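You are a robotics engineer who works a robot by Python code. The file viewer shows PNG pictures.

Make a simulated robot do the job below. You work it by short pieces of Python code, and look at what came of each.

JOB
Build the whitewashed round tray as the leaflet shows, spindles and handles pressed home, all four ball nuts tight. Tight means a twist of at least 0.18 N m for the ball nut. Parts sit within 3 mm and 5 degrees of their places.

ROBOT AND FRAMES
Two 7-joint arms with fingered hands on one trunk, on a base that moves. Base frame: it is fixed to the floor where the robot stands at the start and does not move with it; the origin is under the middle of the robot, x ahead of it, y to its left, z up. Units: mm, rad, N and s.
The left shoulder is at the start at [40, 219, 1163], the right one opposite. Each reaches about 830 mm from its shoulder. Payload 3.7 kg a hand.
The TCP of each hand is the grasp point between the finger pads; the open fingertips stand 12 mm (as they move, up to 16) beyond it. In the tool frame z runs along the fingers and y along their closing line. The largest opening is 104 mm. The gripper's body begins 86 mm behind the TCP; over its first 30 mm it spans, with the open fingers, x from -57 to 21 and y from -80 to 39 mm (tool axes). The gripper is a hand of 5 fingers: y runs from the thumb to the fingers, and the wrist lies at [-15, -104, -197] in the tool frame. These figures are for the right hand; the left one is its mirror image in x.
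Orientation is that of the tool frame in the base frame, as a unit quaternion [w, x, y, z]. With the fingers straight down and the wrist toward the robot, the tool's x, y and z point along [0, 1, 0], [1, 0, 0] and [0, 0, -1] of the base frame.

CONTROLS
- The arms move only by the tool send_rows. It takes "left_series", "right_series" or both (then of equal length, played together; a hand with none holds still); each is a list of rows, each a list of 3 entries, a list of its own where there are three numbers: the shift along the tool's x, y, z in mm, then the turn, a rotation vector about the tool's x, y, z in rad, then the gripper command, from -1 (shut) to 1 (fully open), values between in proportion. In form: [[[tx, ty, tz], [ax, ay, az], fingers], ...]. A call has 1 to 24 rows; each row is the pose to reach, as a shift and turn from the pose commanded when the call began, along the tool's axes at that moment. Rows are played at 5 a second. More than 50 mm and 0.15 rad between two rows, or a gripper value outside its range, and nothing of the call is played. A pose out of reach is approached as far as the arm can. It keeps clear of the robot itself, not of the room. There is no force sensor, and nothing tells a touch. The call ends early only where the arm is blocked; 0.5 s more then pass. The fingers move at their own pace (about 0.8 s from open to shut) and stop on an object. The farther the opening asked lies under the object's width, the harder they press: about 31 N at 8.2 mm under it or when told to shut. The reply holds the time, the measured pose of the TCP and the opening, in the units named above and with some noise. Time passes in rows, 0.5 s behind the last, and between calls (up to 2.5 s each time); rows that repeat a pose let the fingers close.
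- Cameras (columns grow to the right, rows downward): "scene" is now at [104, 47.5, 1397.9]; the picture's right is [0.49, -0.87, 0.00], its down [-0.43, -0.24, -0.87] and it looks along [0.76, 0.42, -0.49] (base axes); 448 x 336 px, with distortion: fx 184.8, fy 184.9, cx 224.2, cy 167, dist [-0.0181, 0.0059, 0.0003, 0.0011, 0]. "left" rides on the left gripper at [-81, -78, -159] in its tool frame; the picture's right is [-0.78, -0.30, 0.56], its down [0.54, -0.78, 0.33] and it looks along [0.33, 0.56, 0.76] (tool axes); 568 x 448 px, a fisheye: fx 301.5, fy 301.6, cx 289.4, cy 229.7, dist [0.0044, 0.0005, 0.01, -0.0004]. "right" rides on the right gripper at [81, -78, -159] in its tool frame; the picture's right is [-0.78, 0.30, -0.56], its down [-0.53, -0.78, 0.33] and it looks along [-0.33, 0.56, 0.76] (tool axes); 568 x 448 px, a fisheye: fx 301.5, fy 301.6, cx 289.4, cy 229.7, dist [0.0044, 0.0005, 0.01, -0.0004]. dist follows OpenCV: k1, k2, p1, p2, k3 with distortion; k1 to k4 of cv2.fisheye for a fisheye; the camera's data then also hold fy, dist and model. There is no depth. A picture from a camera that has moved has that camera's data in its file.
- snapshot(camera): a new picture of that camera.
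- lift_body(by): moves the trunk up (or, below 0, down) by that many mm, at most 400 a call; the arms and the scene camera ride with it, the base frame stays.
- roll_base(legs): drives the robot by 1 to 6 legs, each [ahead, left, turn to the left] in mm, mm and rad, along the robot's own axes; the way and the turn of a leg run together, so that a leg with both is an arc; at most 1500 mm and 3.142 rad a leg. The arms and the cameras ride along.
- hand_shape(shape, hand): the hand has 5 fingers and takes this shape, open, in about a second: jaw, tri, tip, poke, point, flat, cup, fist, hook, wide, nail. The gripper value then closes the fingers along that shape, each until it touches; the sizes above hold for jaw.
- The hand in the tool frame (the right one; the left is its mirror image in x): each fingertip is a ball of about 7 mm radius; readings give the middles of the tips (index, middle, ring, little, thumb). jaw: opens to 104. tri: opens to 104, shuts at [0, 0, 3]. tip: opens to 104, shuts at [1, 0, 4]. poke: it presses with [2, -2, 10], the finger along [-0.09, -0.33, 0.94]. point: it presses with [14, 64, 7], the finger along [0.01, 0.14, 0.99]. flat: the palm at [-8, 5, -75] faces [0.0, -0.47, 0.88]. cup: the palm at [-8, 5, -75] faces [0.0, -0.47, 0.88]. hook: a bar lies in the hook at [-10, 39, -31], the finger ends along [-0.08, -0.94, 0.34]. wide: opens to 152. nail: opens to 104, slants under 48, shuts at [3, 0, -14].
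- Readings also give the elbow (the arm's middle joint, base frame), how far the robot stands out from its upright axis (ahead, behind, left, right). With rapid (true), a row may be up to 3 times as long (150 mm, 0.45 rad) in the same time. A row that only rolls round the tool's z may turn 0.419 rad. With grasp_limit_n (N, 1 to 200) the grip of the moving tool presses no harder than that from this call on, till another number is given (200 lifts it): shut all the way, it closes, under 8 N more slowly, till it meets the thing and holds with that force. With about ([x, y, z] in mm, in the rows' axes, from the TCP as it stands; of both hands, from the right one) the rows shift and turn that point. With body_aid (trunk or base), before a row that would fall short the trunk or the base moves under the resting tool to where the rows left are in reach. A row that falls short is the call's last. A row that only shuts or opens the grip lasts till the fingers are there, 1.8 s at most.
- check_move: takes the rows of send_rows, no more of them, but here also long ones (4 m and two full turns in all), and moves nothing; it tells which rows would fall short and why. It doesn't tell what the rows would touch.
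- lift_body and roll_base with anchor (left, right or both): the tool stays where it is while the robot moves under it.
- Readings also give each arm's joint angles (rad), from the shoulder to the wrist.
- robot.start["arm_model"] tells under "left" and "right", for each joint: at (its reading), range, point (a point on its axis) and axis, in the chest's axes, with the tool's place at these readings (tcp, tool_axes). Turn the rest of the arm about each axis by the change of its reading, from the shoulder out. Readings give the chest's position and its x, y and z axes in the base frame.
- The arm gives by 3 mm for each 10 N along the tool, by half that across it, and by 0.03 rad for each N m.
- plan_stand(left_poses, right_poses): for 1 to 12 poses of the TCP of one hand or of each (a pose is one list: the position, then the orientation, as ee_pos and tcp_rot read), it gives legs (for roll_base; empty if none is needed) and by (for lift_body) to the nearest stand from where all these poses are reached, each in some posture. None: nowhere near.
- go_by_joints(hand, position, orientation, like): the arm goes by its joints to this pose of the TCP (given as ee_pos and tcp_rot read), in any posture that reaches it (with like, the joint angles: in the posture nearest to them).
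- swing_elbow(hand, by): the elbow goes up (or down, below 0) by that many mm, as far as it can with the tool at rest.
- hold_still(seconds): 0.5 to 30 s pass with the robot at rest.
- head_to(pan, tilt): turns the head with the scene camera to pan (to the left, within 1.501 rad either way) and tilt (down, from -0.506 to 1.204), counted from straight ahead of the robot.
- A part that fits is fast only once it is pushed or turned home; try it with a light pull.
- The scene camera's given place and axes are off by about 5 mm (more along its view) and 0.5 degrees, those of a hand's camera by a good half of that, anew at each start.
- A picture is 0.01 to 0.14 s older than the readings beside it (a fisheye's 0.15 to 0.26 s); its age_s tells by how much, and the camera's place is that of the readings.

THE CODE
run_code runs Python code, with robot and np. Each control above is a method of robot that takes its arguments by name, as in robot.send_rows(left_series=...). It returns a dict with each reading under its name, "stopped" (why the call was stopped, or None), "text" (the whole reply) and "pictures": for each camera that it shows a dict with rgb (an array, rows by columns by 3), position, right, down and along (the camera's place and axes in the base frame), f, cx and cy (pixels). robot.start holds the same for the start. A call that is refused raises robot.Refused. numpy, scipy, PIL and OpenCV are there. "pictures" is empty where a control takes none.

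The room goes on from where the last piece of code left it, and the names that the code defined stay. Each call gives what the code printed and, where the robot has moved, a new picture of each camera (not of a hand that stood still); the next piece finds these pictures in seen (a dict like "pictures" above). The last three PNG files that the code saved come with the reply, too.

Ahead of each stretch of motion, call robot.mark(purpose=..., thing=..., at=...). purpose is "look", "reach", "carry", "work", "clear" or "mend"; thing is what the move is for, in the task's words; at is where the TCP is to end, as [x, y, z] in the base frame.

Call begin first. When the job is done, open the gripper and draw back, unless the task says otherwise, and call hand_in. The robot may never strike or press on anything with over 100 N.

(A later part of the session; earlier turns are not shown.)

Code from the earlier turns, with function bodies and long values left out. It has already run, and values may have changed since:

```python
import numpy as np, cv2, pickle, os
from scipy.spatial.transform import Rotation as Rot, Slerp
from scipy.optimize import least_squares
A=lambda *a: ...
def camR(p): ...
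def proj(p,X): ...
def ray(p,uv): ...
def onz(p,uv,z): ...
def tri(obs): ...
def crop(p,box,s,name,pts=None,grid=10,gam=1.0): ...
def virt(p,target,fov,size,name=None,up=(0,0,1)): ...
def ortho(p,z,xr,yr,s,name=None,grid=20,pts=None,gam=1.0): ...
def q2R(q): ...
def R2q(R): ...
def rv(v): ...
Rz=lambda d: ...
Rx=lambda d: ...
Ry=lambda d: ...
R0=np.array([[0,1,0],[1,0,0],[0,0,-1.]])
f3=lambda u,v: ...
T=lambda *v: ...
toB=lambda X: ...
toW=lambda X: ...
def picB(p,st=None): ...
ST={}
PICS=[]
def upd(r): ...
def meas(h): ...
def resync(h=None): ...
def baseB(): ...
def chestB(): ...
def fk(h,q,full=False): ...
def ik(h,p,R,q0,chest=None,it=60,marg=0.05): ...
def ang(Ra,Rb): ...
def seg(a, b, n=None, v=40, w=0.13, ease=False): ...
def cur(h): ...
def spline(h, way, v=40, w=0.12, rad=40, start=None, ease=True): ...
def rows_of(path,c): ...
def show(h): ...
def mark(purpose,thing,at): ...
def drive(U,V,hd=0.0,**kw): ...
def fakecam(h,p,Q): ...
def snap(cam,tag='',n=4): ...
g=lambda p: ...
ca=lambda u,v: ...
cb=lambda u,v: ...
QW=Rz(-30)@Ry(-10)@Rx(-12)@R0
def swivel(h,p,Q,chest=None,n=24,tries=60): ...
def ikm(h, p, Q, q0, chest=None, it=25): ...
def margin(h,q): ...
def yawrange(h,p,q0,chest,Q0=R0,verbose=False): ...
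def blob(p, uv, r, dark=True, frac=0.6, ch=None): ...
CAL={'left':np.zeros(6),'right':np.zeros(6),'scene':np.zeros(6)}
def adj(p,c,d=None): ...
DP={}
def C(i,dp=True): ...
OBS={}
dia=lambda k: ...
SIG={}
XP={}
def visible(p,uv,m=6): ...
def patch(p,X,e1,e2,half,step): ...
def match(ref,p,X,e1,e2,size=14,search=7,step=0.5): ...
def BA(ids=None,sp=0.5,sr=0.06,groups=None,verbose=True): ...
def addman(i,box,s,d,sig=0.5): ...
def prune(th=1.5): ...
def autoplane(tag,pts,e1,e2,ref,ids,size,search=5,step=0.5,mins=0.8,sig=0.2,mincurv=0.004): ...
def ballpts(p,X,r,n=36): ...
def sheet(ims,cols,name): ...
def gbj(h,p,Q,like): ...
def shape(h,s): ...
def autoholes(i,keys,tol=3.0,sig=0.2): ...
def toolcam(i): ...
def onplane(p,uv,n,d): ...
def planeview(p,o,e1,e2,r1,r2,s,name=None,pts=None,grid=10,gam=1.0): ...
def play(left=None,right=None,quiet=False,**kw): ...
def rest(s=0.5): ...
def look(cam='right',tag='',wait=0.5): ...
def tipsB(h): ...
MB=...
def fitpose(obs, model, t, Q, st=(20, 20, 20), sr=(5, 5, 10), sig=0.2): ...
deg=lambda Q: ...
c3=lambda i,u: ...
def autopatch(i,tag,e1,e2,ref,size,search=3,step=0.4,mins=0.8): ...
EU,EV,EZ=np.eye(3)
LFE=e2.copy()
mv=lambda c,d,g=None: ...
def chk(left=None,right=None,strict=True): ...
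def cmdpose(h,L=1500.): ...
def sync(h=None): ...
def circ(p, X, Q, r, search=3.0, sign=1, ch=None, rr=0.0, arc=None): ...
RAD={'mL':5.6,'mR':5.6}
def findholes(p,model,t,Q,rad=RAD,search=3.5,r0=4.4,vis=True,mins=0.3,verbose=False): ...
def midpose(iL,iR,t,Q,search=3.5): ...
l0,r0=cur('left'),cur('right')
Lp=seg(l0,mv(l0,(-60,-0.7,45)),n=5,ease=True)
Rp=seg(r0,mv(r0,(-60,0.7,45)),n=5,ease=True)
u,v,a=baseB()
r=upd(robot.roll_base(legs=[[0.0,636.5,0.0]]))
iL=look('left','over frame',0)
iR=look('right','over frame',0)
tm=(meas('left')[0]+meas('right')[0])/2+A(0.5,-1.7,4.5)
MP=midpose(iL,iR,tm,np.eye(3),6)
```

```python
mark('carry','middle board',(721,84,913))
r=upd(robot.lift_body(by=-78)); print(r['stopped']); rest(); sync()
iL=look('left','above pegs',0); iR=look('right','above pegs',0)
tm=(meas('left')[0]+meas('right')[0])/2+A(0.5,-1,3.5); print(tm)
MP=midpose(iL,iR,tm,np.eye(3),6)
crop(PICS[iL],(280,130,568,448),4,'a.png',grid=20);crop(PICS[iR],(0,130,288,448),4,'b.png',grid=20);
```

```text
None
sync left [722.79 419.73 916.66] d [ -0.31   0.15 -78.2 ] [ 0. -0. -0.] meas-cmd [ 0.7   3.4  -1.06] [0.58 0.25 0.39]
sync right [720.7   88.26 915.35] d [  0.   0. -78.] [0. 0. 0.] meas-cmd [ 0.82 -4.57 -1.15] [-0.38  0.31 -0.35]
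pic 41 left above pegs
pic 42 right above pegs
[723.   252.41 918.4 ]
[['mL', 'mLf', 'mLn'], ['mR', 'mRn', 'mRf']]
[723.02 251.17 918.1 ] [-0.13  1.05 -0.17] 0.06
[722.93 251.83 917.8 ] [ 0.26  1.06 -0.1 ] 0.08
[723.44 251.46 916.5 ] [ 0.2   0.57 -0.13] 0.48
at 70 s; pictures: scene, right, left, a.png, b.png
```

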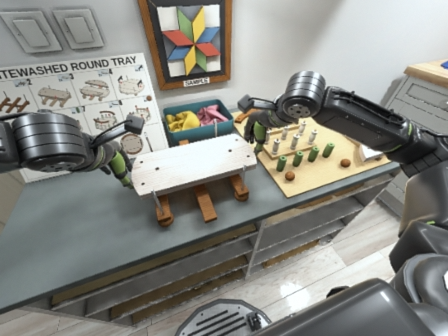

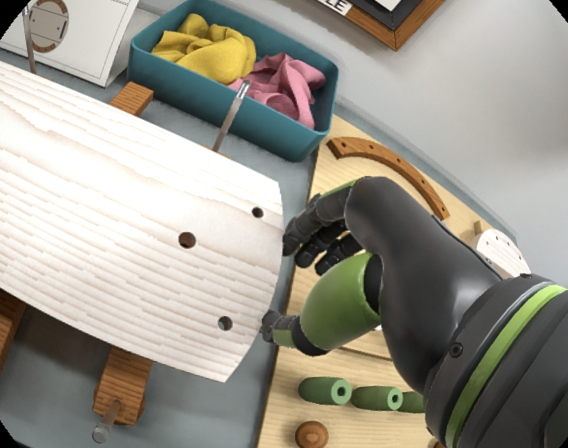

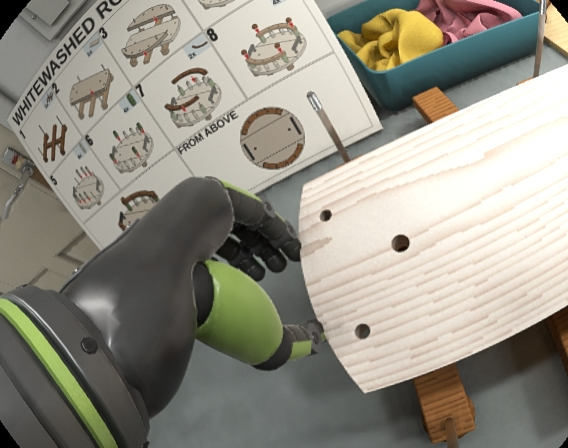

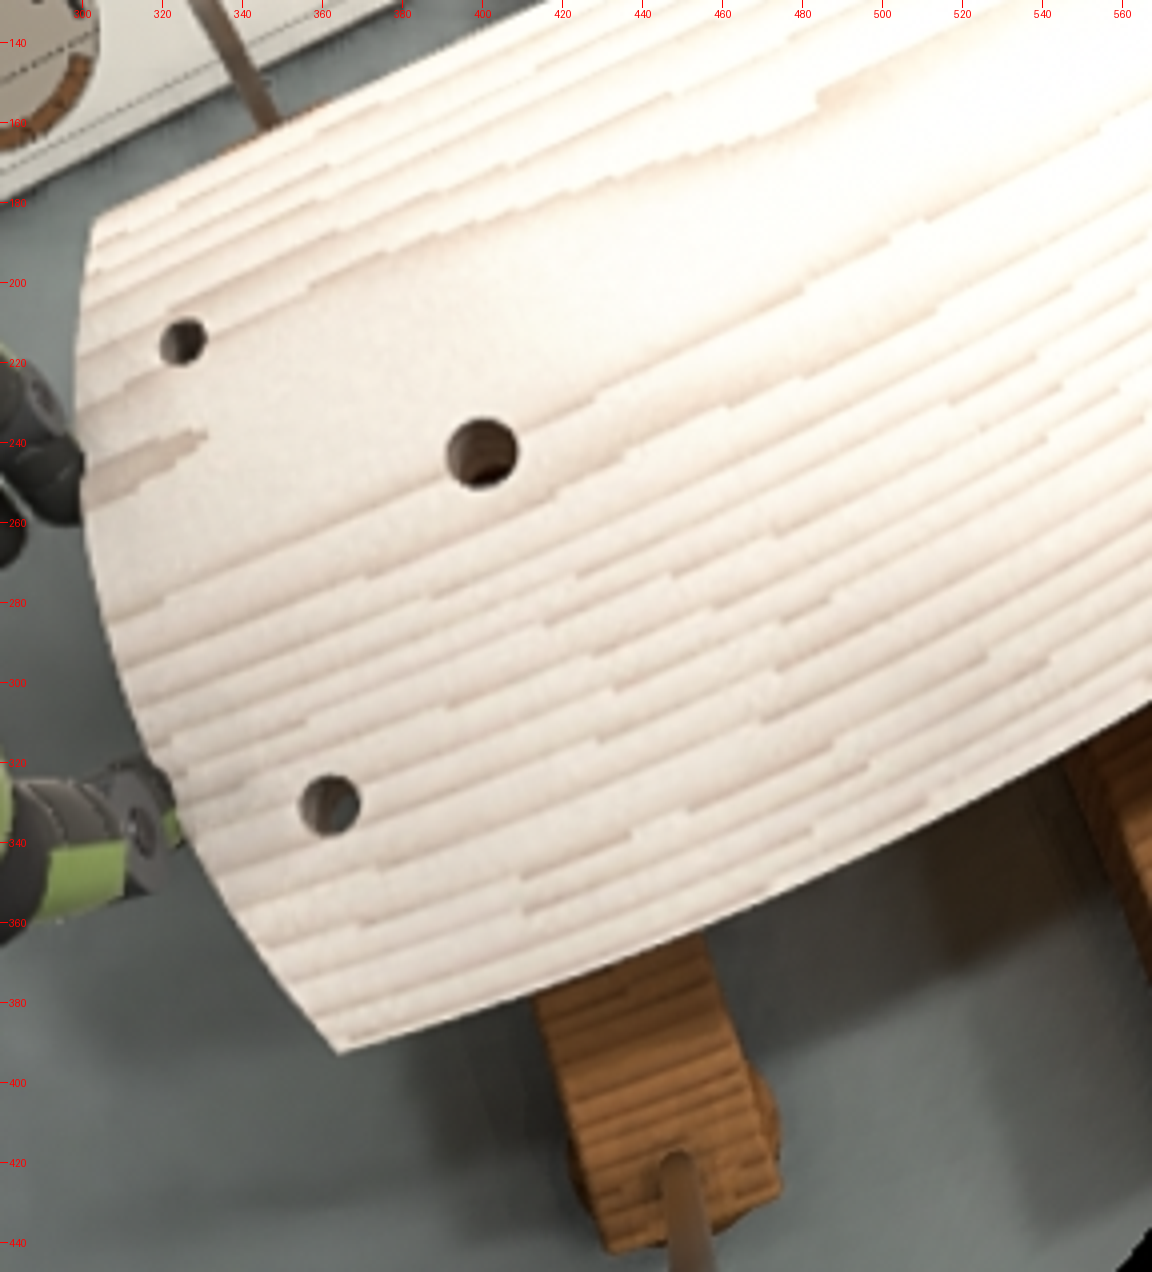

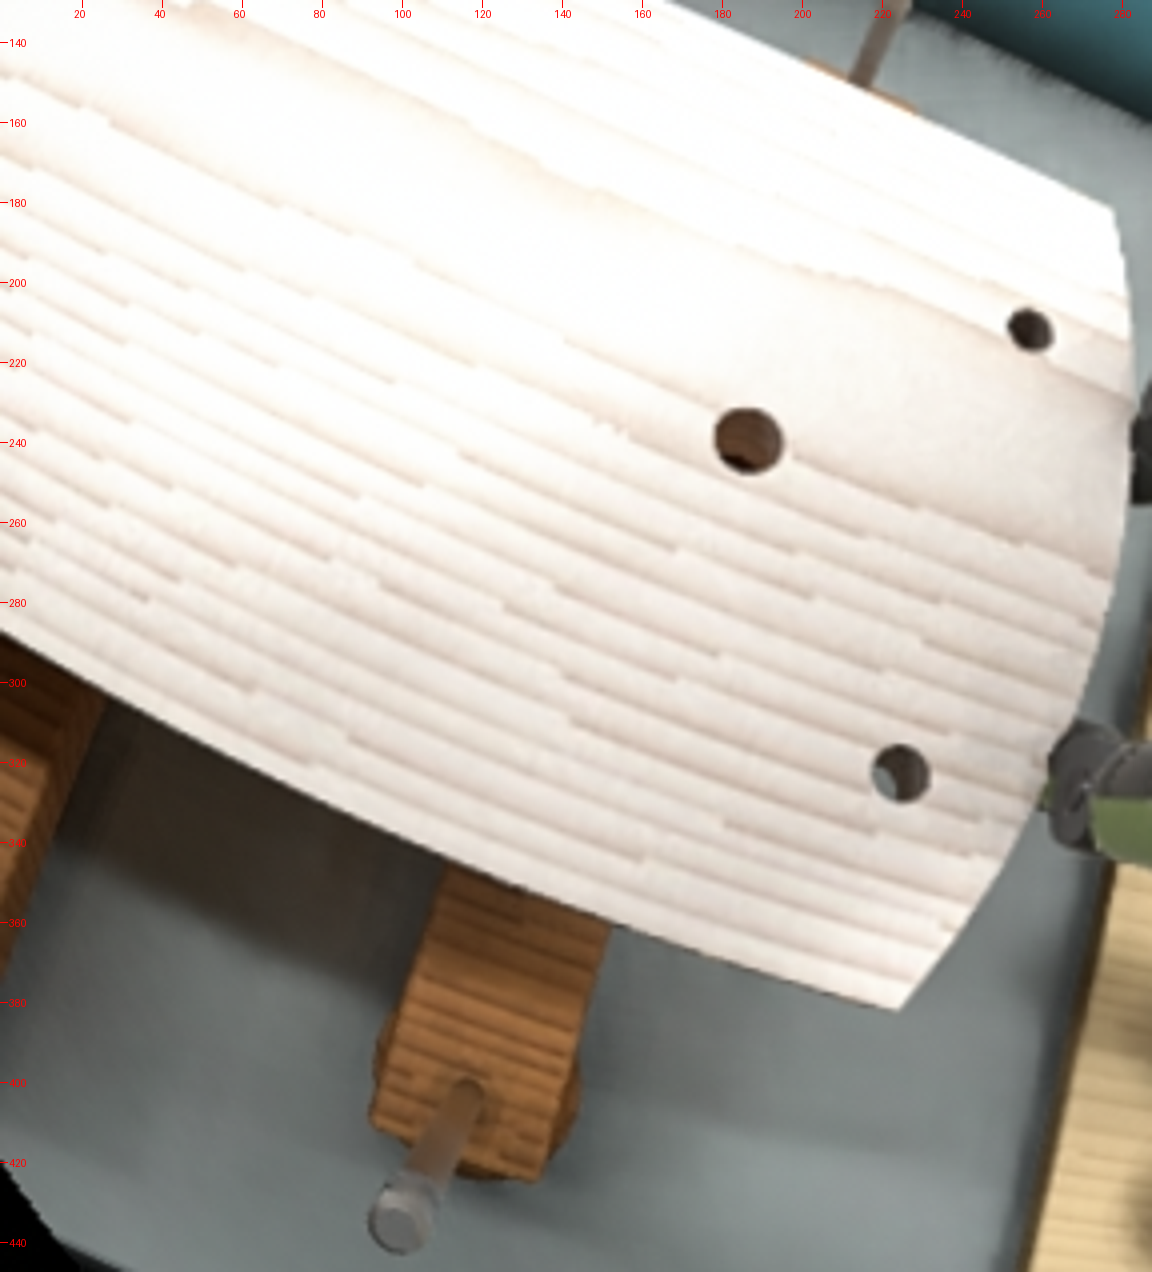

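```python
I3=np.eye(3)
def localize(i,holes=(),patches=('fr','lf','wp'),sp=0.8,sr=0.08,add=True,skip=(),verbose=True):
    DP.pop(i,None)
    for rep in range(2):
        p=C(i); ob={}
        for k in holes:
            r=3.6 if k[0]=='g' else 3.5 if k[0]=='a' else RAD.get(k,4.2)
            if not visible(p,proj(p,XP[k]),8): continue
            c=circ(p,XP[k],I3,r,2.5,rr=1)
            if c and c['score']>0.45 and c['res']<0.25: ob[k]=c['uv']
        for tag,e1,e2,ref,size,se,stp in (('fr',EU,EV,13,11,3,.4),('lf',EV,LFE,7,22,4,.7),('wp',EV,EZ,13,18,4,.8)):
            if tag not in patches: continue
            for k in [k for k in XP if k.startswith(tag) and (k,ref) in OBS and k not in skip]:
                n=np.cross(e1,e2); X=onplane(C(ref),OBS[(k,ref)],n,n@XP[k]); m=match(C(ref),p,X,e1,e2,size,se,stp)
                if m is not None and m[1]>0.82 and m[2]>0.004: ob[k]=m[0]
        if not ob: print('no features'); return
        ks=list(ob); X=np.array([XP[k] for k in ks]); U=np.array([ob[k] for k in ks]); sg=np.sqrt(0.2**2+(0.3*301/np.linalg.norm(X-p['position'],axis=1))**2)[:,None]
        f=lambda d: np.r_[d/A([sp]*3+[sr]*3),((proj(adj(PICS[i],CAL[PICS[i]['cam']],d),X)-U)/sg).ravel()]
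        s=least_squares(f,np.zeros(6),loss='soft_l1'); DP[i]=s.x
    e=np.linalg.norm(proj(C(i),X)-U,axis=1)
    if add:
        for k,ee in zip(ks,e):
            if ee<0.9: OBS[(k,i)]=ob[k]; SIG[(k,i)]=0.3
    if verbose: print('loc',i,len(ks),'med %.2f max %.2f'%(np.median(e),e.max()),DP[i],[k for k in ks if k[:2] not in('lf','wp')])
GA=['g1','g2','g3','g4','a1','a2','a3','a4','a5']
for i in (39,40,41,42): localize(i,GA)
FC=A(717.45,260.7,876.5)
def ring(X,r,n=24): a=np.linspace(0,2*np.pi,n,endpoint=False); return A(X)+np.stack([np.cos(a),np.sin(a),0*a],1)*r
ims=[]
for i,(u,v) in ((41,(-104.6,100.6)),(42,(-104.6,-100.6)),(25,(104.6,-100.6)),(25,(0,-100.6)),(25,(0,100.6)),(13,(0,-100.6)),(13,(0,100.6)),(4,(0,100.6))):
    c=FC+A(u,v,0); ims.append(ortho(C(i),876.5,(c[0]-22,c[0]+22),(c[1]-22,c[1]+22),10,grid=5,pts=np.r_[ring(c,3 if u else 5),[c+A(a,b,0) for a in (-10,0,10) for b in(-15,15)]],gam=0.7))
sheet(ims,4,'a.png')
MP=midpose(41,42,*MP)
```

```text
loc 39 22 med 0.07 max 0.31 [-0.96 -0.69  0.06  0.02 -0.02  0.07] ['a2']
loc 40 8 med 0.12 max 0.30 [ 0.93  0.94 -0.96  0.04 -0.06  0.  ] ['g1', 'g2', 'g3', 'a1', 'a2']
loc 41 19 med 0.08 max 0.31 [-0.39  0.85 -0.3   0.01 -0.    0.07] []
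loc 42 5 med 0.18 max 0.33 [-0.5  -0.17  0.46 -0.07 -0.05 -0.09] ['g1', 'a1', 'a2', 'a3', 'a5']
[['mL', 'mLf', 'mLn'], ['mR', 'mRn', 'mRf']]
[722.84 252.1  917.47] [ 0.07  1.21 -0.06] 0.04
[722.71 251.33 918.55] [ 0.34  1.05 -0.18] 0.04
[722.19 251.76 918.96] [-0.08  1.9  -0.17] 0.66
at 70 s; pictures: a.png
```

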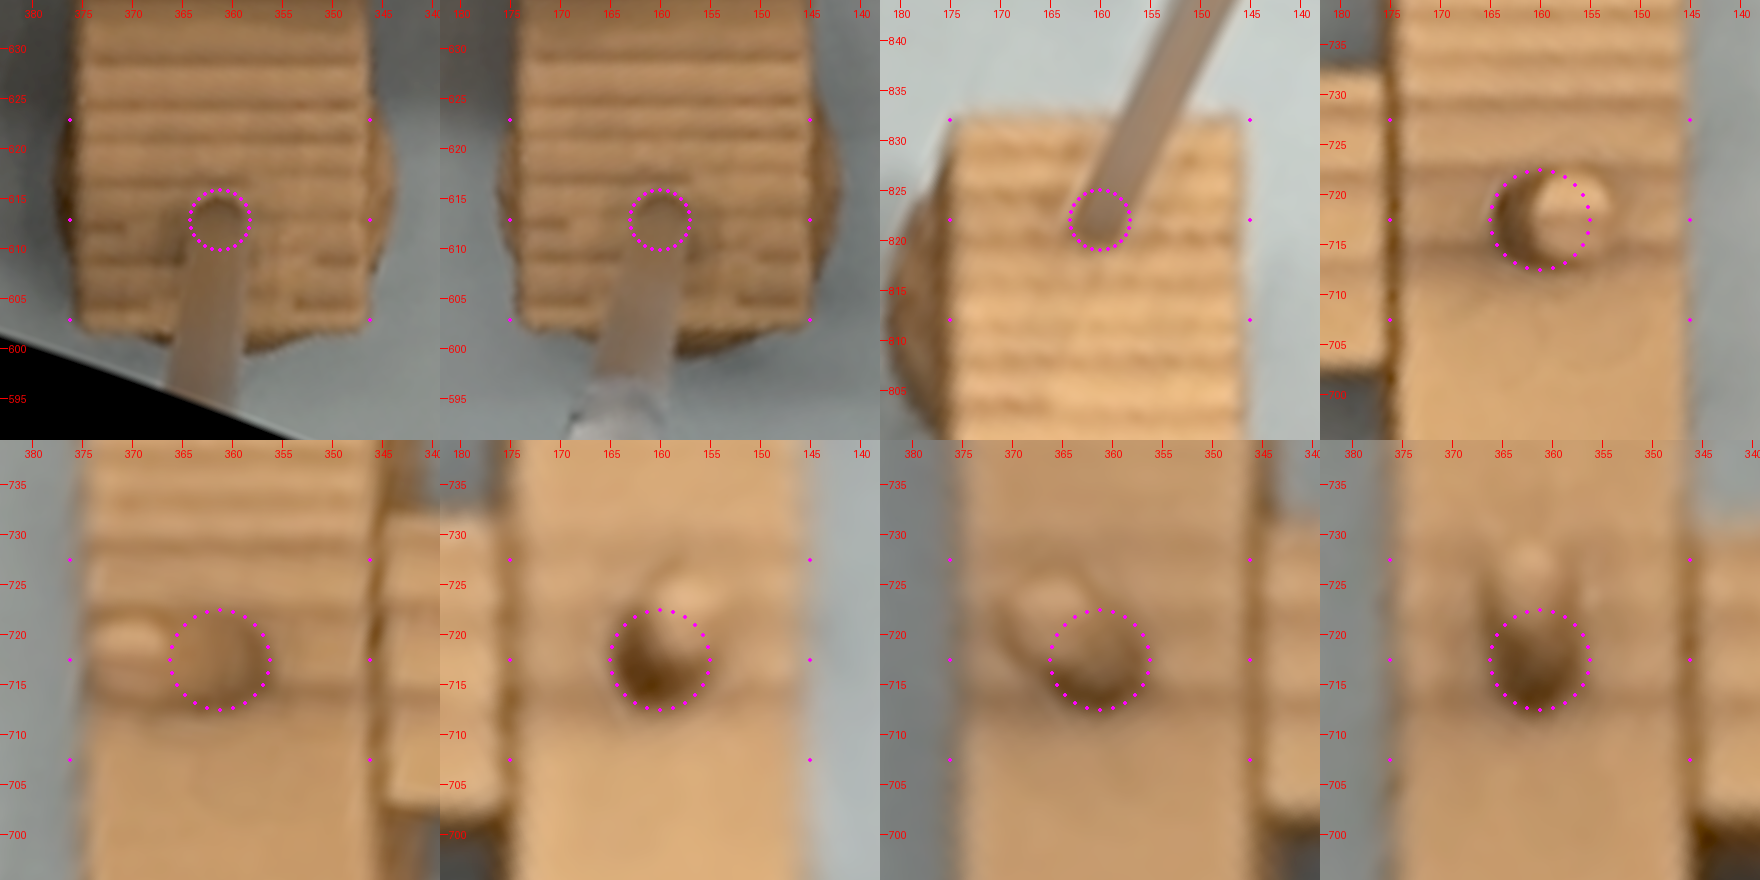

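```python
def rigid(c,piv,dR,dt,s=1.0):
    R=rv(Rot.from_matrix(dR).as_rotvec()*s); return (A(piv)+R@(c[0]-A(piv))+A(dt)*s,R@c[1],c[2])
l0,r0=cur('left'),cur('right'); piv=A(722.7,251.7,918); dR=Rz(0.15)@Ry(-1.1); dt=A(717.4,260.7,912.5)-piv
Lp=[rigid(l0,piv,dR,dt,s) for s in(.4,.85,1)]; Rp=[rigid(r0,piv,dR,dt,s) for s in(.4,.85,1)]
chk(left=Lp,right=Rp); mark('carry','middle board',Rp[-1][0]); play(left=Lp,right=Rp)
iL=look('left','above pegs'); iR=look('right','above pegs',0)
localize(iL,GA); localize(iR,GA)
MP=midpose(iL,iR,A(717.4,260.7,912.5),I3,4)
ims=[]
for i,(u,v) in ((iL,(-104.6,100.6)),(iR,(-104.6,-100.6))):
    c=FC+A(u,v,0); ims.append(ortho(C(i),876.5,(c[0]-22,c[0]+22),(c[1]-22,c[1]+22),10,grid=5,pts=np.r_[ring(c,3 if u else 5),[c+A(a,b,0) for a in (-10,0,10) for b in(-15,15)]],gam=0.7))
ims+=[crop(PICS[iL],(378,220,422,264),10,None,gam=.6),crop(PICS[iR],(165,218,209,262),10,None,gam=.6)]
sheet(ims,4,'a.png')
chk(left=[mv(cur('left'),(0,0,-22))],right=[mv(cur('right'),(0,0,-22))])
```

```text
left t=71.1 at [718.09 431.95 909.3 ] err [ 1.02  3.22 -1.86] rot [0.51 0.31 0.57] open 40.4 q [-0.99  2.46  1.12  2.15  1.21 -1.16  1.73]
right t=71.1 at [716.75  92.48 908.4 ] err [ 0.87 -4.77 -1.42] rot [-0.7   0.13 -0.27] open 39.9 q [ 1.3   1.09 -1.04  2.17  1.08 -1.49  1.14]
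pic 43 left above pegs
pic 44 right above pegs
loc 43 20 med 0.10 max 0.35 [-0.1   0.59 -0.23  0.03 -0.01  0.03] []
loc 44 3 med 0.20 max 0.39 [ 0.21  0.61  0.57  0.   -0.1  -0.01] ['g1', 'a1', 'a3']
[['mL', 'mLf', 'mLn'], ['mR', 'mRn', 'mRf']]
[717.74 261.05 911.78] [-0.01  0.41 -0.13] 0.03
[717.47 260.08 911.54] [ 0.17  0.16 -0.16] 0.06
[716.95 260.61 913.05] [ 0.06  1.28 -0.24] 0.77
at 72 s; pictures: scene, right, left, a.png
```

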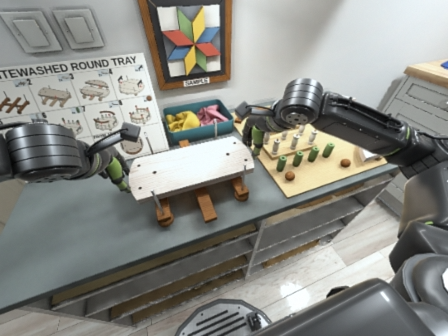

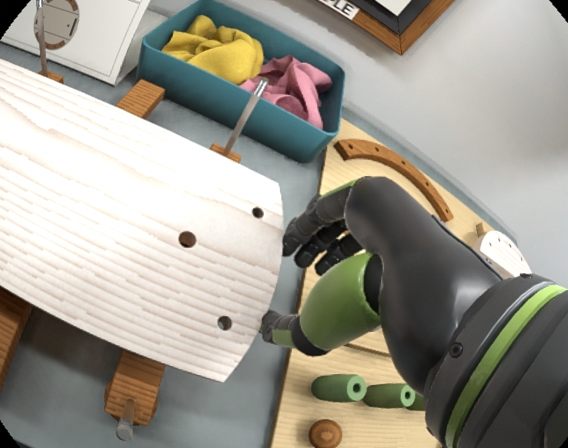

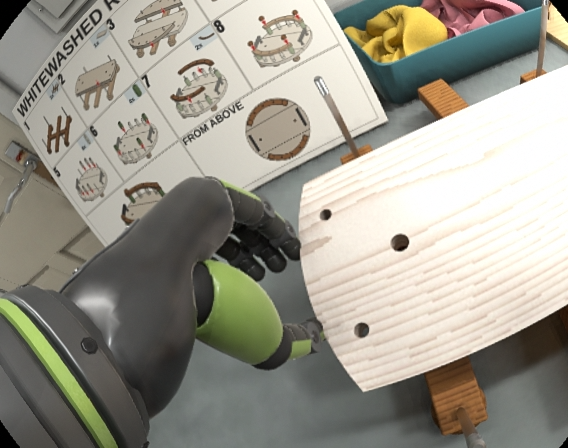

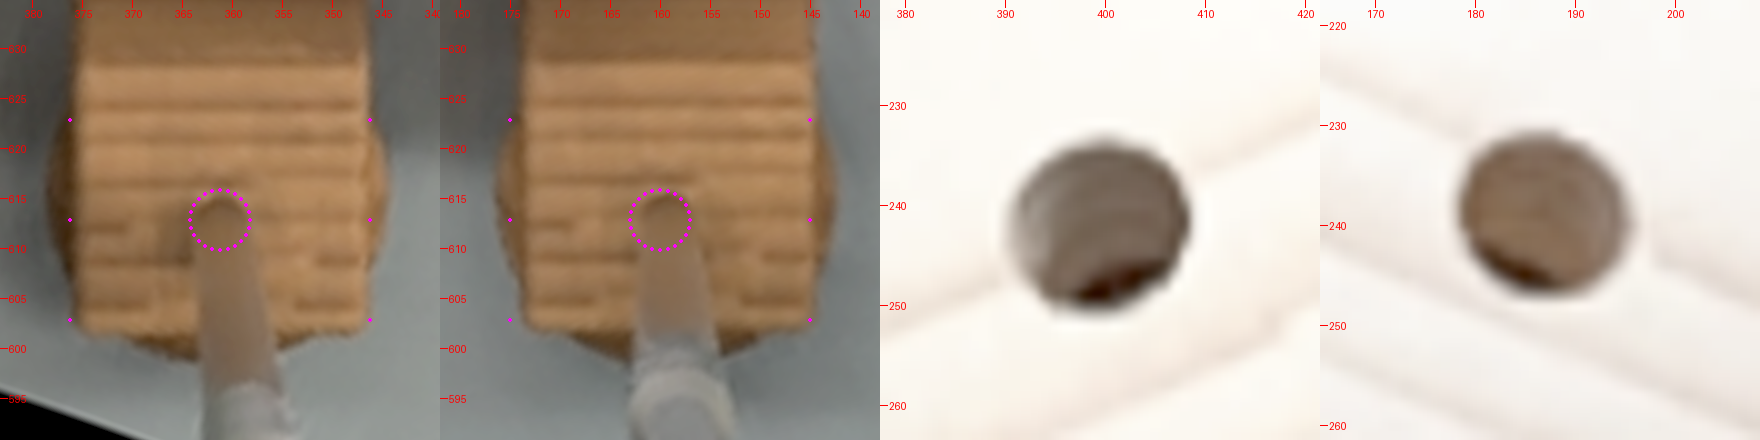

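```python
l0,r0=cur('left'),cur('right')
zs=(-2.5,-5,-8,-13,-18,-21)
mark('carry','middle board',r0[0]+A(0,0,-21))
play(left=[mv(l0,(-0.4,0,z)) for z in zs],right=[mv(r0,(0.1,0,z)) for z in zs])
iL=look('left','seated'); iR=look('right','seated',0)
localize(iL,GA); localize(iR,GA)
MP=midpose(iL,iR,A(717.4,260.7,892.5),I3,6)
sheet([crop(PICS[iL],(378,220,422,264),10,None,gam=.6),crop(PICS[iR],(165,218,209,262),10,None,gam=.6)],2,'a.png')
```

```text
left t=73.1 at [717.6 431.5 891.1] err [0.92 2.77 0.94] rot [0.33 0.16 0.42] open 40.3 q [-1.02  2.47  1.09  2.17  1.15 -1.14  1.77]
right t=73.1 at [717.24  92.08 890.7 ] err [ 1.26 -5.17  1.88] rot [-0.42 -0.09 -0.44] open 40.8 q [ 1.26  1.1  -1.05  2.19  1.03 -1.45  1.15]
pic 45 left seated
pic 46 right seated
loc 45 18 med 0.10 max 0.34 [-0.16  0.06 -0.49  0.08  0.01 -0.01] []
loc 46 4 med 0.19 max 0.46 [ 0.68 -0.25 -0.26 -0.01 -0.01 -0.09] ['g1', 'a1', 'a3', 'a4']
[['mL', 'mLf', 'mLn'], ['mR', 'mRn', 'mRf']]
[717.26 261.42 894.37] [ 0.13 -0.16 -0.15] 0.05
[717.21 260.84 895.37] [-0.01 -0.14 -0.23] 0.01
[716.8  261.15 895.93] [-0.17  0.37 -0.21] 0.47
at 74 s; pictures: scene, right, left, a.png
```

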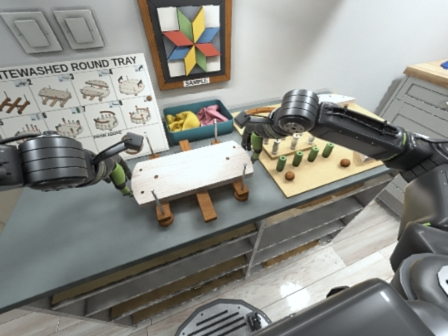

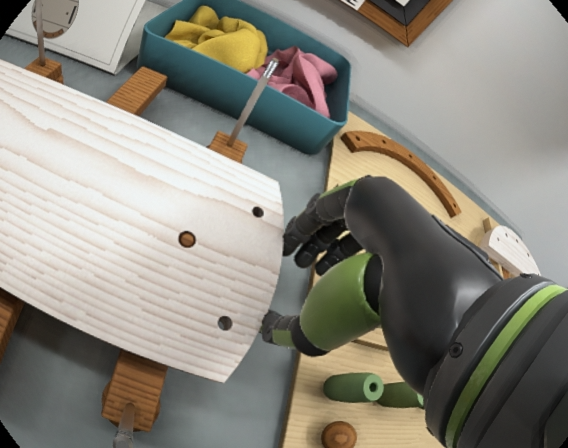

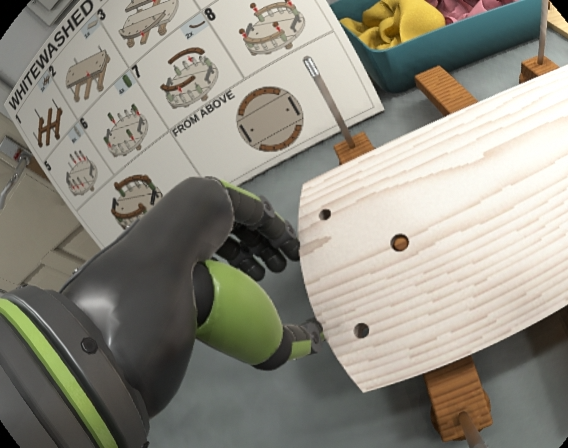

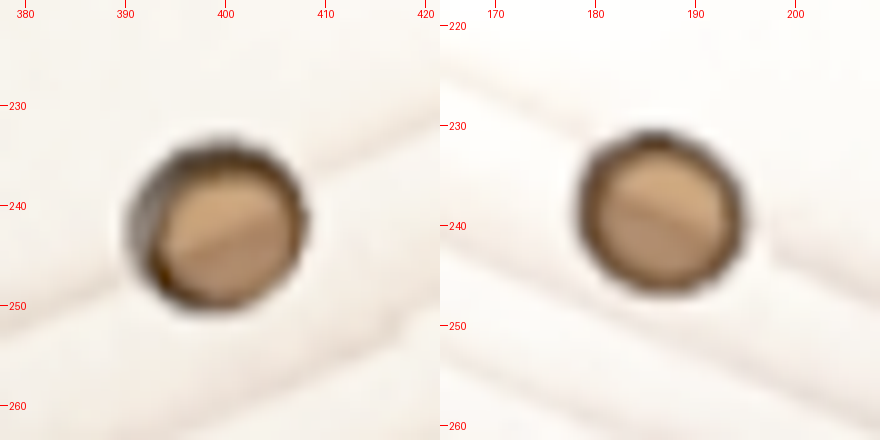

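```python
a=planeview(C(31),(889.6,0,0),(0,-1,0),(0,0,-1),(220,330),(-895,-840),8,grid=5)
b=planeview(C(32),(889.6,0,0),(0,-1,0),(0,0,-1),(420,530),(-895,-840),8,grid=5)
sheet([a,b],2,'a.png')
ortho(C(39),862.3,(640,900),(-460,-280),4,'b.png') 
ortho(C(36),862.3,(640,900),(-460,-280),4,'b.png');
crop(PICS[24],(260,120,400,210),10,'c.png');
```

```text
at 74 s; pictures: a.png, b.png, c.png
```

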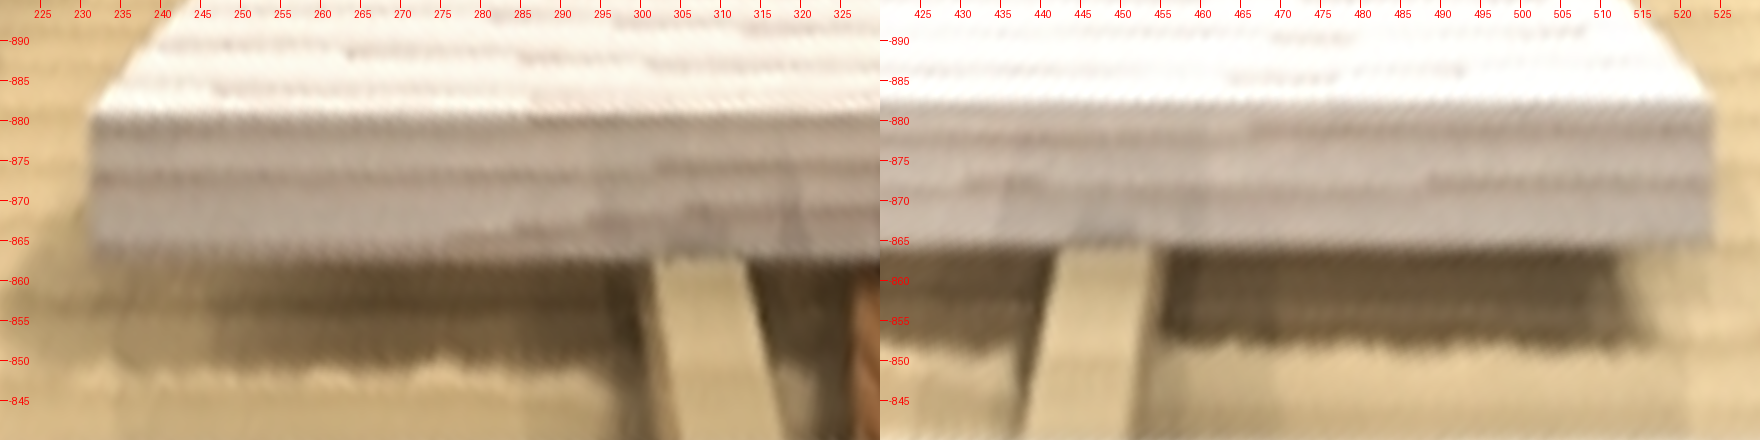

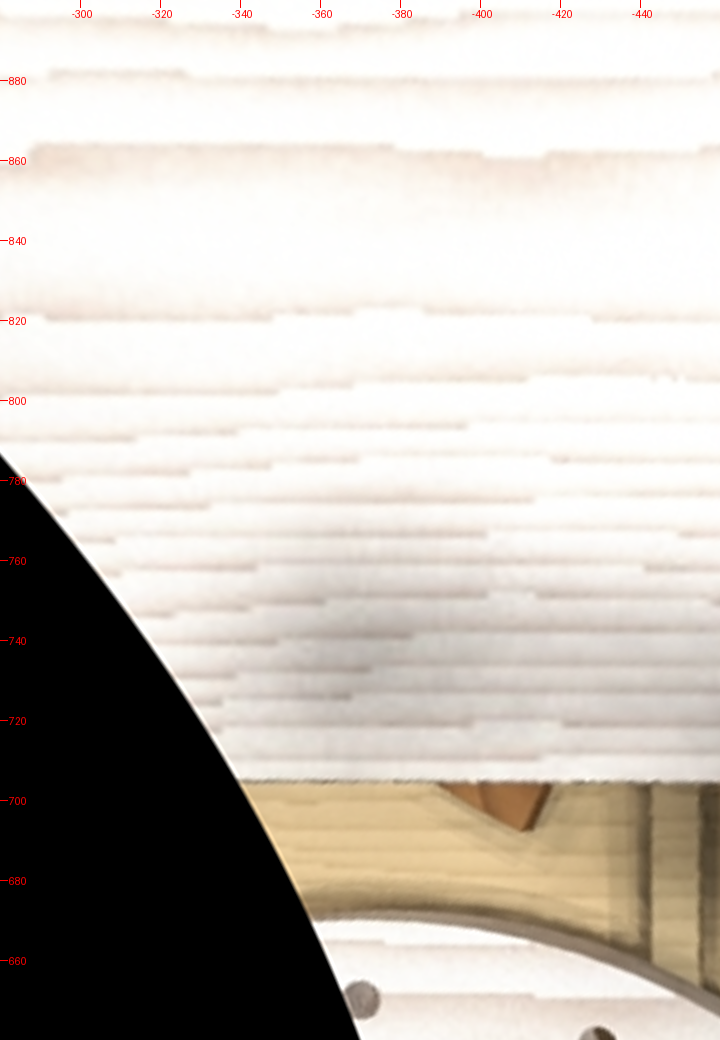

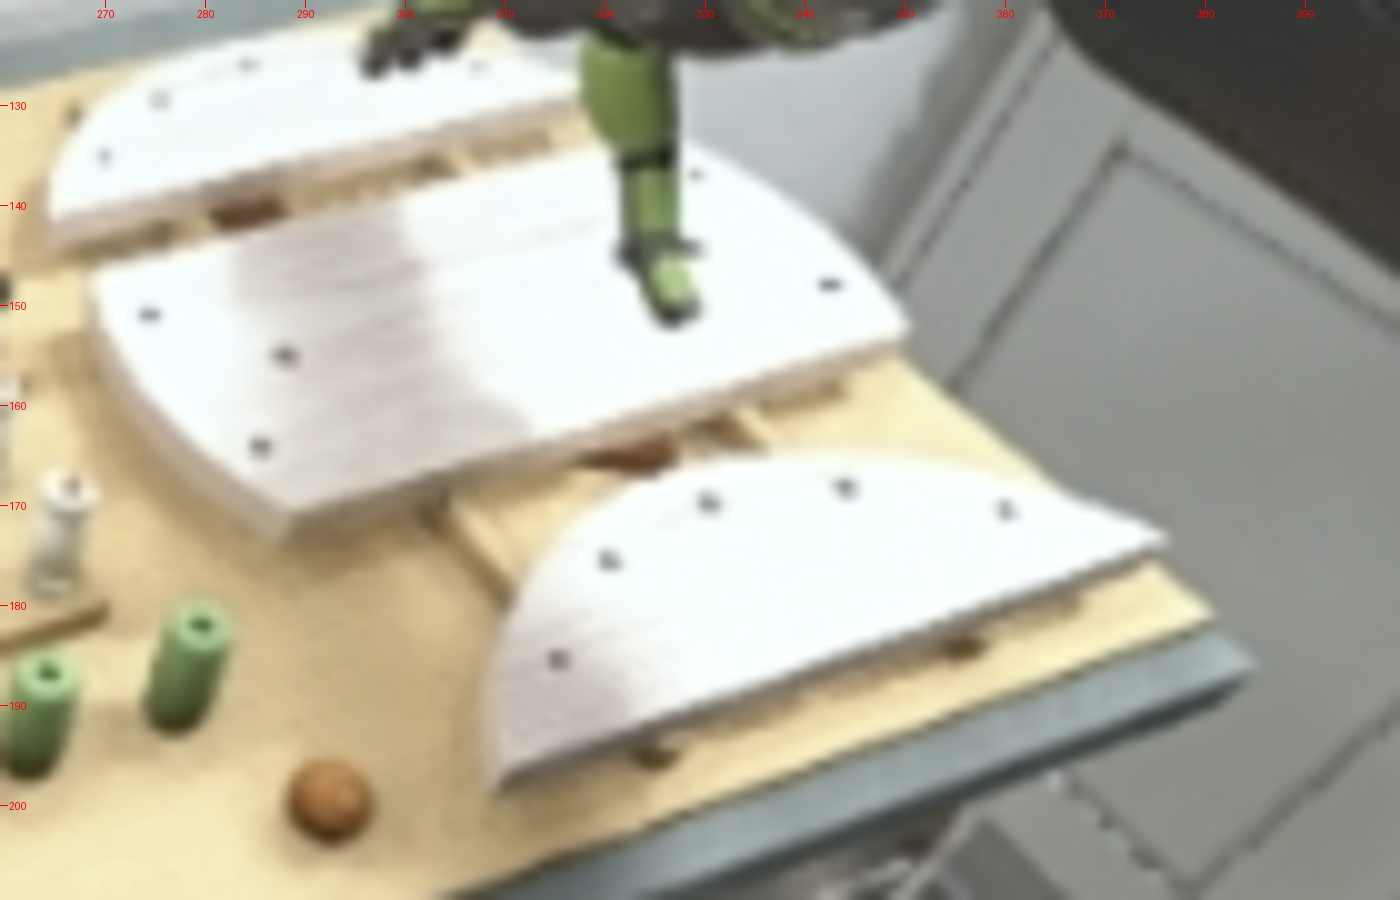

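```python
sync()
l0,r0=cur('left'),cur('right')
u,v,a=baseB()
WL=A(660+u-250,560+v-200,1020)
Lp=[mv(l0,(0,4,2)),mv(l0,(0,14,6))]+spline('left',[(l0[0]+A(-5,45,50),),(WL,QW,1.0)],start=mv(l0,(0,14,6)))
tR=A(925+u-250,-376+v+110,990)
Rp=[mv(r0,(0,-4,2)),mv(r0,(0,-14,6))]+spline('right',[(r0[0]+A(5,-25,75),),(tR,R0,1.0)],start=mv(r0,(0,-14,6)))
chk(left=Lp,right=Rp)
mark('clear','middle board',tR); play(left=Lp,right=Rp)
iL=look('left','mid done'); iR=look('right','mid done',0); iS=look('scene','mid done',0)
mark('reach','far side board',(925,-376,990))
drive(250,-110,0); rest(); sync()
iR2=look('right','over far board',0); iL2=look('left','over tray',0)
crop(PICS[iS],(100,100,330,250),7,'a.png');
```

```text
sync left [717.01 428.87 890.32] d [0.33 0.15 0.16] [ 0.   -0.    0.01] meas-cmd [0.72 2.68 0.68] [0.3  0.01 0.43]
sync right [716.16  97.23 888.87] d [ 0.18 -0.03  0.06] [0.01 0.   0.01] meas-cmd [ 1.06 -4.92  1.83] [-0.43 -0.1  -0.38]
left t=76.9 at [ 666.93  689.6  1019.1 ] err [ 0.51 -0.75 -0.9 ] rot [-0.06 -0.01 -0.02] open 100.3 q [-0.57  1.59  1.06  1.82  2.06 -1.26 -0.13]
right t=76.9 at [930.37  65.22 991.1 ] err [-1.05  0.87  1.1 ] rot [-0.06  0.09 -0.22] open 98.6 q [ 1.62  0.53 -1.09  0.99  1.07 -1.42  0.37]
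pic 47 left mid done
pic 48 right mid done
pic 49 scene mid done
base [ 248.58 -104.74    0.01] None
sync left [ 655.08  258.77 1019.43] d [-1.22 -2.7   1.93] [ 0.18  0.01 -0.05] meas-cmd [ 0.48  1.06 -1.43] [-0.07  0.03  0.05]
sync right [ 928.77 -359.62  990.75] d [ 0.54 -2.13 -0.85] [ 0.17 -0.17  0.05] meas-cmd [-0.1   0.46  0.45] [-0.11  0.07 -0.05]
pic 50 right over far board
pic 51 left over tray
at 81 s; pictures: scene, right, left, a.png
```

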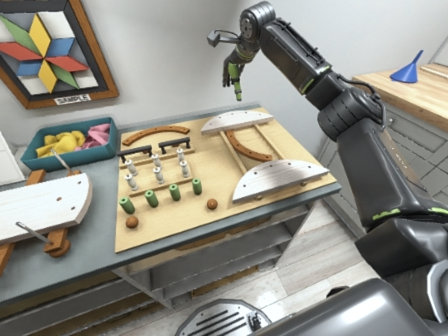

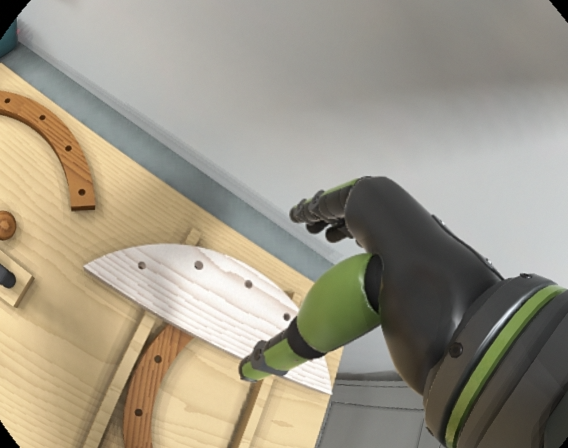

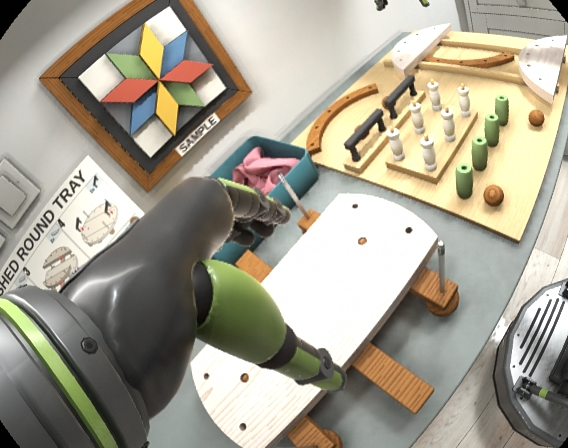

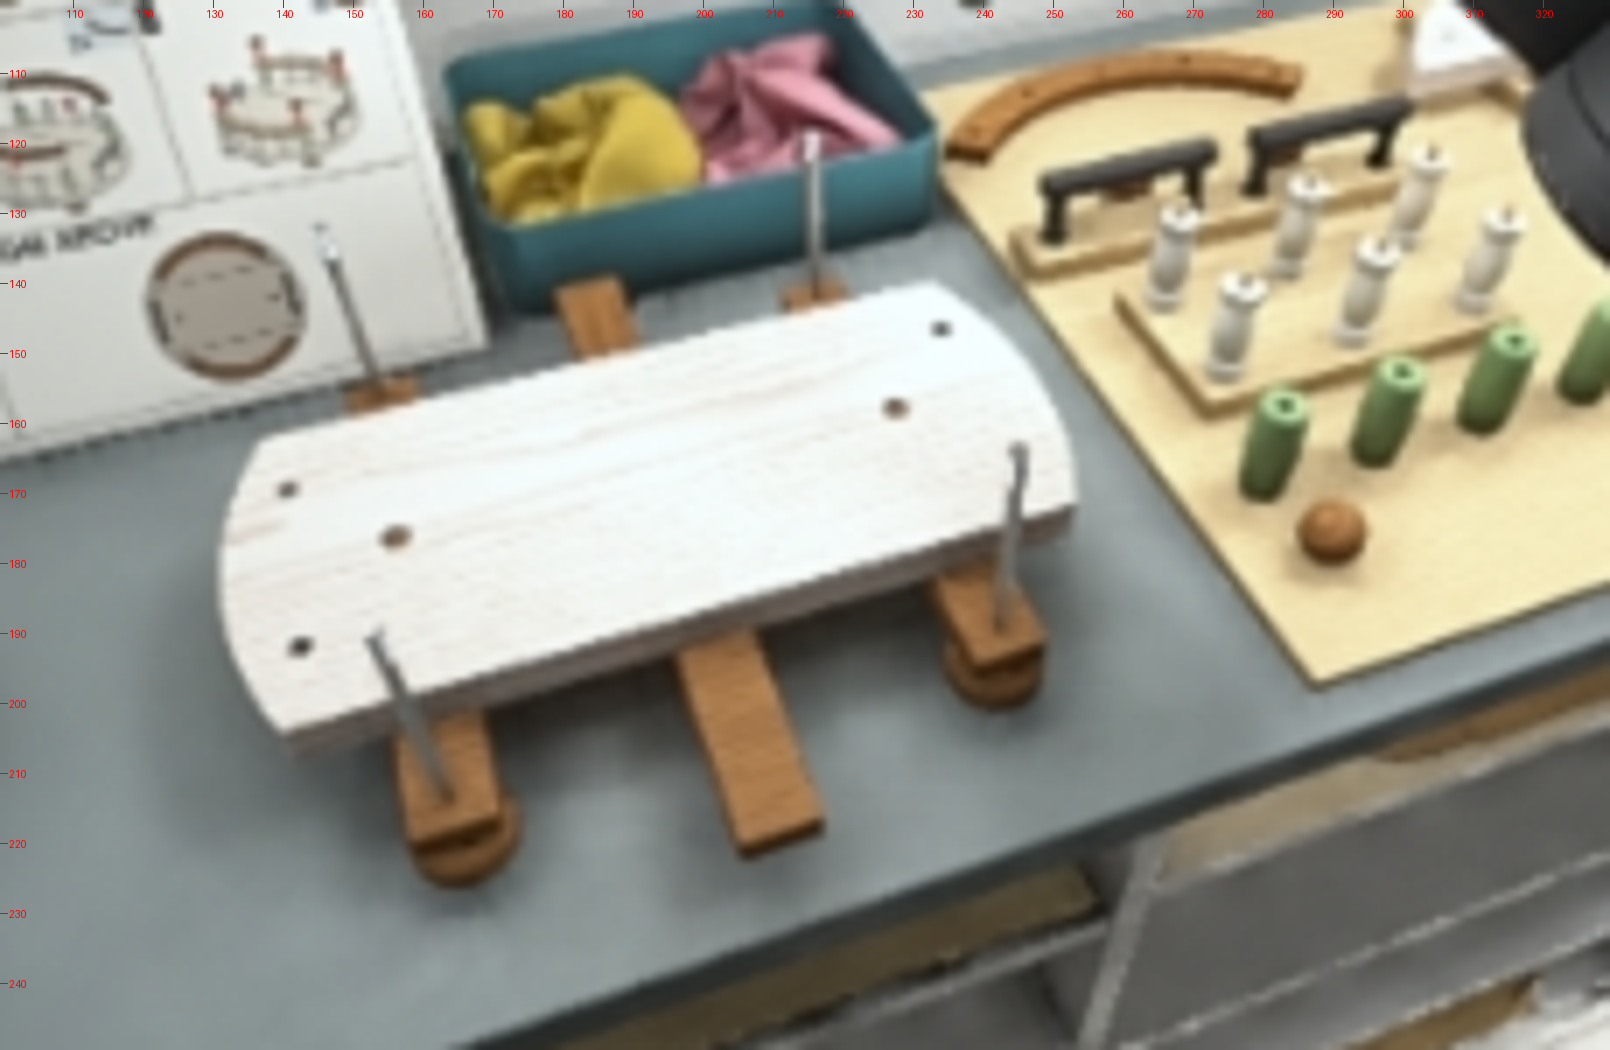

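```python
TC=A(717.4,260.7,894.5)
for k,x in MB.items(): XP['t'+k[1:]]=TC+x; RAD['t'+k[1:]]=5.3 if len(k)==2 else 4.15
TK=['tL','tR','tLf','tLn','tRf','tRn']
RAD.update(f1=3.6,f5=3.6,n1=3.6,n5=3.6)
FN=['f1','f2','f3','f4','f5','n1','n2','n3','n4','n5']
for i in (45,46,47,48,51): localize(i,GA+TK,patches=('lf','wp'))
for i in (29,30,31,32,33,34,35,36,50): localize(i,GA+FN,patches=('wp',))
BA(verbose=False); prune(1.3); BA(sp=0.7,sr=0.07)
for k in TK+FN+['rodFL','rodFR','rodNL','rodNR','fr4']: print(k,XP[k])
ortho(C(50),885,(860,1000),(-540,-215),5,'a.png',gam=1.5)
ortho(C(50),862.3,(700,1000),(-470,-280),4,'b.png');
```

```text
loc 45 22 med 0.16 max 0.67 [-0.29 -0.44 -0.42  0.08  0.02  0.04] ['tL', 'tLf', 'tLn']
loc 46 6 med 0.25 max 0.56 [ 0.93 -0.29 -0.36 -0.01 -0.01 -0.09] ['g1', 'a1', 'a4', 'tR', 'tRf', 'tRn']
loc 47 33 med 0.07 max 0.66 [-0.65 -0.66  1.05 -0.07  0.09  0.1 ] ['g1', 'tL', 'tLf', 'tLn', 'tRn']
loc 48 6 med 0.32 max 0.72 [ 0.74  0.29 -1.2  -0.02 -0.    0.03] ['a1']
loc 51 31 med 0.18 max 1.20 [-1.17 -0.66 -0.03 -0.04 -0.06  0.03] ['g1', 'g2', 'g3', 'g4', 'a1', 'a3', 'tL', 'tR', 'tLf', 'tLn', 'tRf', 'tRn']
loc 29 9 med 0.10 max 0.22 [ 0.23  0.53 -0.25 -0.01  0.01  0.03] ['a4', 'a5', 'f1', 'f2', 'f3', 'f4', 'f5']
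loc 30 6 med 0.11 max 0.30 [ 0.54  0.31  1.2  -0.   -0.06  0.06] ['f1', 'f2', 'f3', 'f4', 'f5', 'n4']
loc 31 10 med 0.15 max 0.22 [ 0.67 -0.01  1.68 -0.01 -0.06 -0.  ] ['a1', 'a3', 'a4', 'a5', 'f1', 'f2', 'f3', 'f4', 'f5']
loc 32 6 med 0.10 max 0.29 [ 1.1   0.99  0.23  0.01 -0.06  0.1 ] ['f1', 'f2', 'f3', 'f4', 'f5', 'n4']
loc 33 9 med 0.12 max 0.22 [-0.68  0.5   0.27  0.02 -0.01 -0.01] ['a2', 'a4', 'a5', 'f1', 'f2', 'f3', 'f4', 'f5']
loc 34 6 med 0.12 max 0.23 [ 0.41  0.15  0.29  0.03 -0.04  0.04] ['f1', 'f2', 'f3', 'f4', 'f5', 'n4']
loc 35 11 med 0.11 max 0.27 [ 0.85  0.81 -0.64  0.03 -0.04  0.05] ['a4', 'a5', 'f1', 'f2', 'f3', 'f4', 'f5', 'n2']
loc 36 8 med 0.12 max 0.31 [ 1.15  1.12  0.24  0.01 -0.05  0.13] ['a4', 'a5', 'f1', 'f2', 'f3', 'f4', 'f5', 'n4']
loc 50 6 med 0.07 max 0.19 [ 0.6   0.54  0.12  0.03 -0.03 -0.02] ['a3', 'a4', 'a5', 'f1', 'f2', 'f3']
cost 350.1406035546747 n 1888
left [-0.47 -0.15  4.5   0.37  0.01  0.2 ] +- [0.93 0.85 1.02 0.05 0.04 0.03]
right [ 1.93  2.7  -5.18  0.18  0.14  0.04] +- [0.87 0.92 1.1  0.05 0.04 0.04]
scene [-1.77 -0.33  0.17  0.05 -0.26  0.03] +- [4.22 4.25 7.96 0.3  0.3  0.5 ]
1 left 44 med 0.12 max 1.09 [-0.17 -0.21  0.36  0.01 -0.02 -0.02]
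2 right 31 med 0.11 max 1.16 [-0.54  0.17  0.99  0.03 -0.04 -0.03]
4 left 54 med 0.07 max 0.91 [ 0.94 -0.11 -0.68  0.02  0.   -0.07]
5 right 28 med 0.20 max 0.93 [-0.11  0.06 -0.34 -0.07  0.06  0.08]
7 left 32 med 0.04 max 0.11 [ 0.03 -0.44  0.39 -0.04 -0.    0.01]
8 right 40 med 0.06 max 0.33 [-0.48 -0.63 -0.02 -0.04  0.04  0.02]
9 scene 1 med 0.05 max 0.05 [-0.01  0.03  0.    0.    0.    0.  ]
10 left 59 med 0.11 max 1.19 [ 0.65  0.29 -0.74  0.05 -0.04 -0.01]
12 left 64 med 0.08 max 1.28 [ 0.06  0.15 -0.61  0.02  0.04 -0.04]
13 right 76 med 0.11 max 0.80 [ 0.22 -0.46  0.42  0.03 -0.    0.03]
14 right 25 med 0.09 max 0.97 [ 1.37 -0.77 -0.82 -0.01 -0.05 -0.01]
15 right 15 med 0.08 max 0.39 [-0.57 -0.07 -0.83  0.01  0.03 -0.03]
17 right 16 med 0.05 max 0.19 [-0.56  0.14  0.16 -0.01  0.02 -0.06]
20 right 8 med 0.06 max 0.10 [-0.12  0.52 -0.32 -0.02  0.04 -0.01]
23 right 11 med 0.05 max 0.30 [-0.56  0.13 -0.08  0.03  0.02  0.01]
25 left 33 med 0.07 max 1.00 [-1.32  0.65  1.18  0.01 -0.    0.07]
26 right 9 med 0.06 max 0.14 [-1.51 -0.29  0.68 -0.02  0.04  0.01]
27 left 16 med 0.08 max 0.52 [ 0.68 -1.37 -0.44 -0.06  0.02 -0.02]
28 right 11 med 0.10 max 0.26 [-0.4  -0.68  0.06  0.    0.04 -0.05]
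29 left 9 med 0.05 max 0.17 [ 0.17  0.3  -0.52 -0.01  0.03  0.01]
30 right 6 med 0.09 max 0.22 [-0.02 -0.04  1.   -0.   -0.03  0.01]
31 left 10 med 0.11 max 0.21 [ 0.57 -0.3   1.2  -0.   -0.07 -0.02]
32 right 6 med 0.08 max 0.11 [ 0.54  0.64  0.    0.01 -0.03  0.05]
33 left 9 med 0.08 max 0.15 [-0.73  0.2  -0.01  0.03  0.01 -0.02]
34 right 6 med 0.09 max 0.16 [-0.09 -0.2   0.09  0.02 -0.01  0.  ]
35 left 11 med 0.11 max 0.30 [ 0.79  0.52 -0.86  0.02 -0.02  0.02]
36 right 8 med 0.10 max 0.19 [ 0.54  0.76  0.09  0.01 -0.03  0.08]
39 left 22 med 0.06 max 0.25 [-0.69 -0.67  0.12  0.   -0.01  0.04]
40 right 8 med 0.12 max 0.20 [ 0.78  0.71 -0.7   0.06 -0.04  0.01]
41 left 19 med 0.03 max 0.08 [-0.08  0.81 -0.12 -0.01  0.01  0.05]
42 right 5 med 0.14 max 0.24 [-0.64 -0.45  0.48 -0.06 -0.03 -0.06]
43 left 20 med 0.05 max 0.09 [ 0.18  0.53 -0.06  0.01 -0.01  0.01]
44 right 3 med 0.14 max 0.40 [ 0.15  0.43  0.64 -0.   -0.06  0.01]
45 left 22 med 0.05 max 0.12 [ 0.01  0.14 -0.22  0.05  0.02 -0.05]
46 right 7 med 0.13 max 0.31 [ 0.86 -0.44 -0.2  -0.    0.02 -0.07]
47 left 33 med 0.04 max 0.27 [-0.13 -0.11  0.33 -0.08  0.02  0.03]
48 right 6 med 0.18 max 0.31 [ 0.58  0.11 -1.   -0.02  0.01  0.03]
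50 right 6 med 0.05 max 0.17 [ 0.4   0.18  0.02  0.02 -0.02 -0.02]
51 left 29 med 0.11 max 0.50 [-0.78 -0.22  0.38 -0.    0.02 -0.01]
tL [718.42 361.66 893.24]
tR [717.85 160.24 893.96]
tLf [758.67 399.03 893.57]
tLn [678.36 399.21 893.38]
tRf [758.38 122.48 893.22]
tRn [677.62 123.09 894.09]
f1 [ 920.19 -276.76  882.9 ]
f2 [ 950.44 -323.13  882.81]
f3 [ 960.95 -377.43  882.86]
f4 [ 950.63 -431.77  882.79]
f5 [ 920.44 -478.21  882.82]
n1 [ 614.85 -277.08  882.92]
n2 [ 644.95 -323.69  882.87]
n3 [ 655.63 -378.14  882.72]
n4 [ 645.24 -432.46  882.49]
n5 [ 615.07 -479.01  882.61]
rodFL [822.61 361.17 964.09]
rodFR [822.64 159.47 965.14]
rodNL [613.42 361.22 966.18]
rodNR [613.46 159.71 965.63]
fr4 [681.34 260.25 874.52]
at 81 s; pictures: a.png, b.png
```

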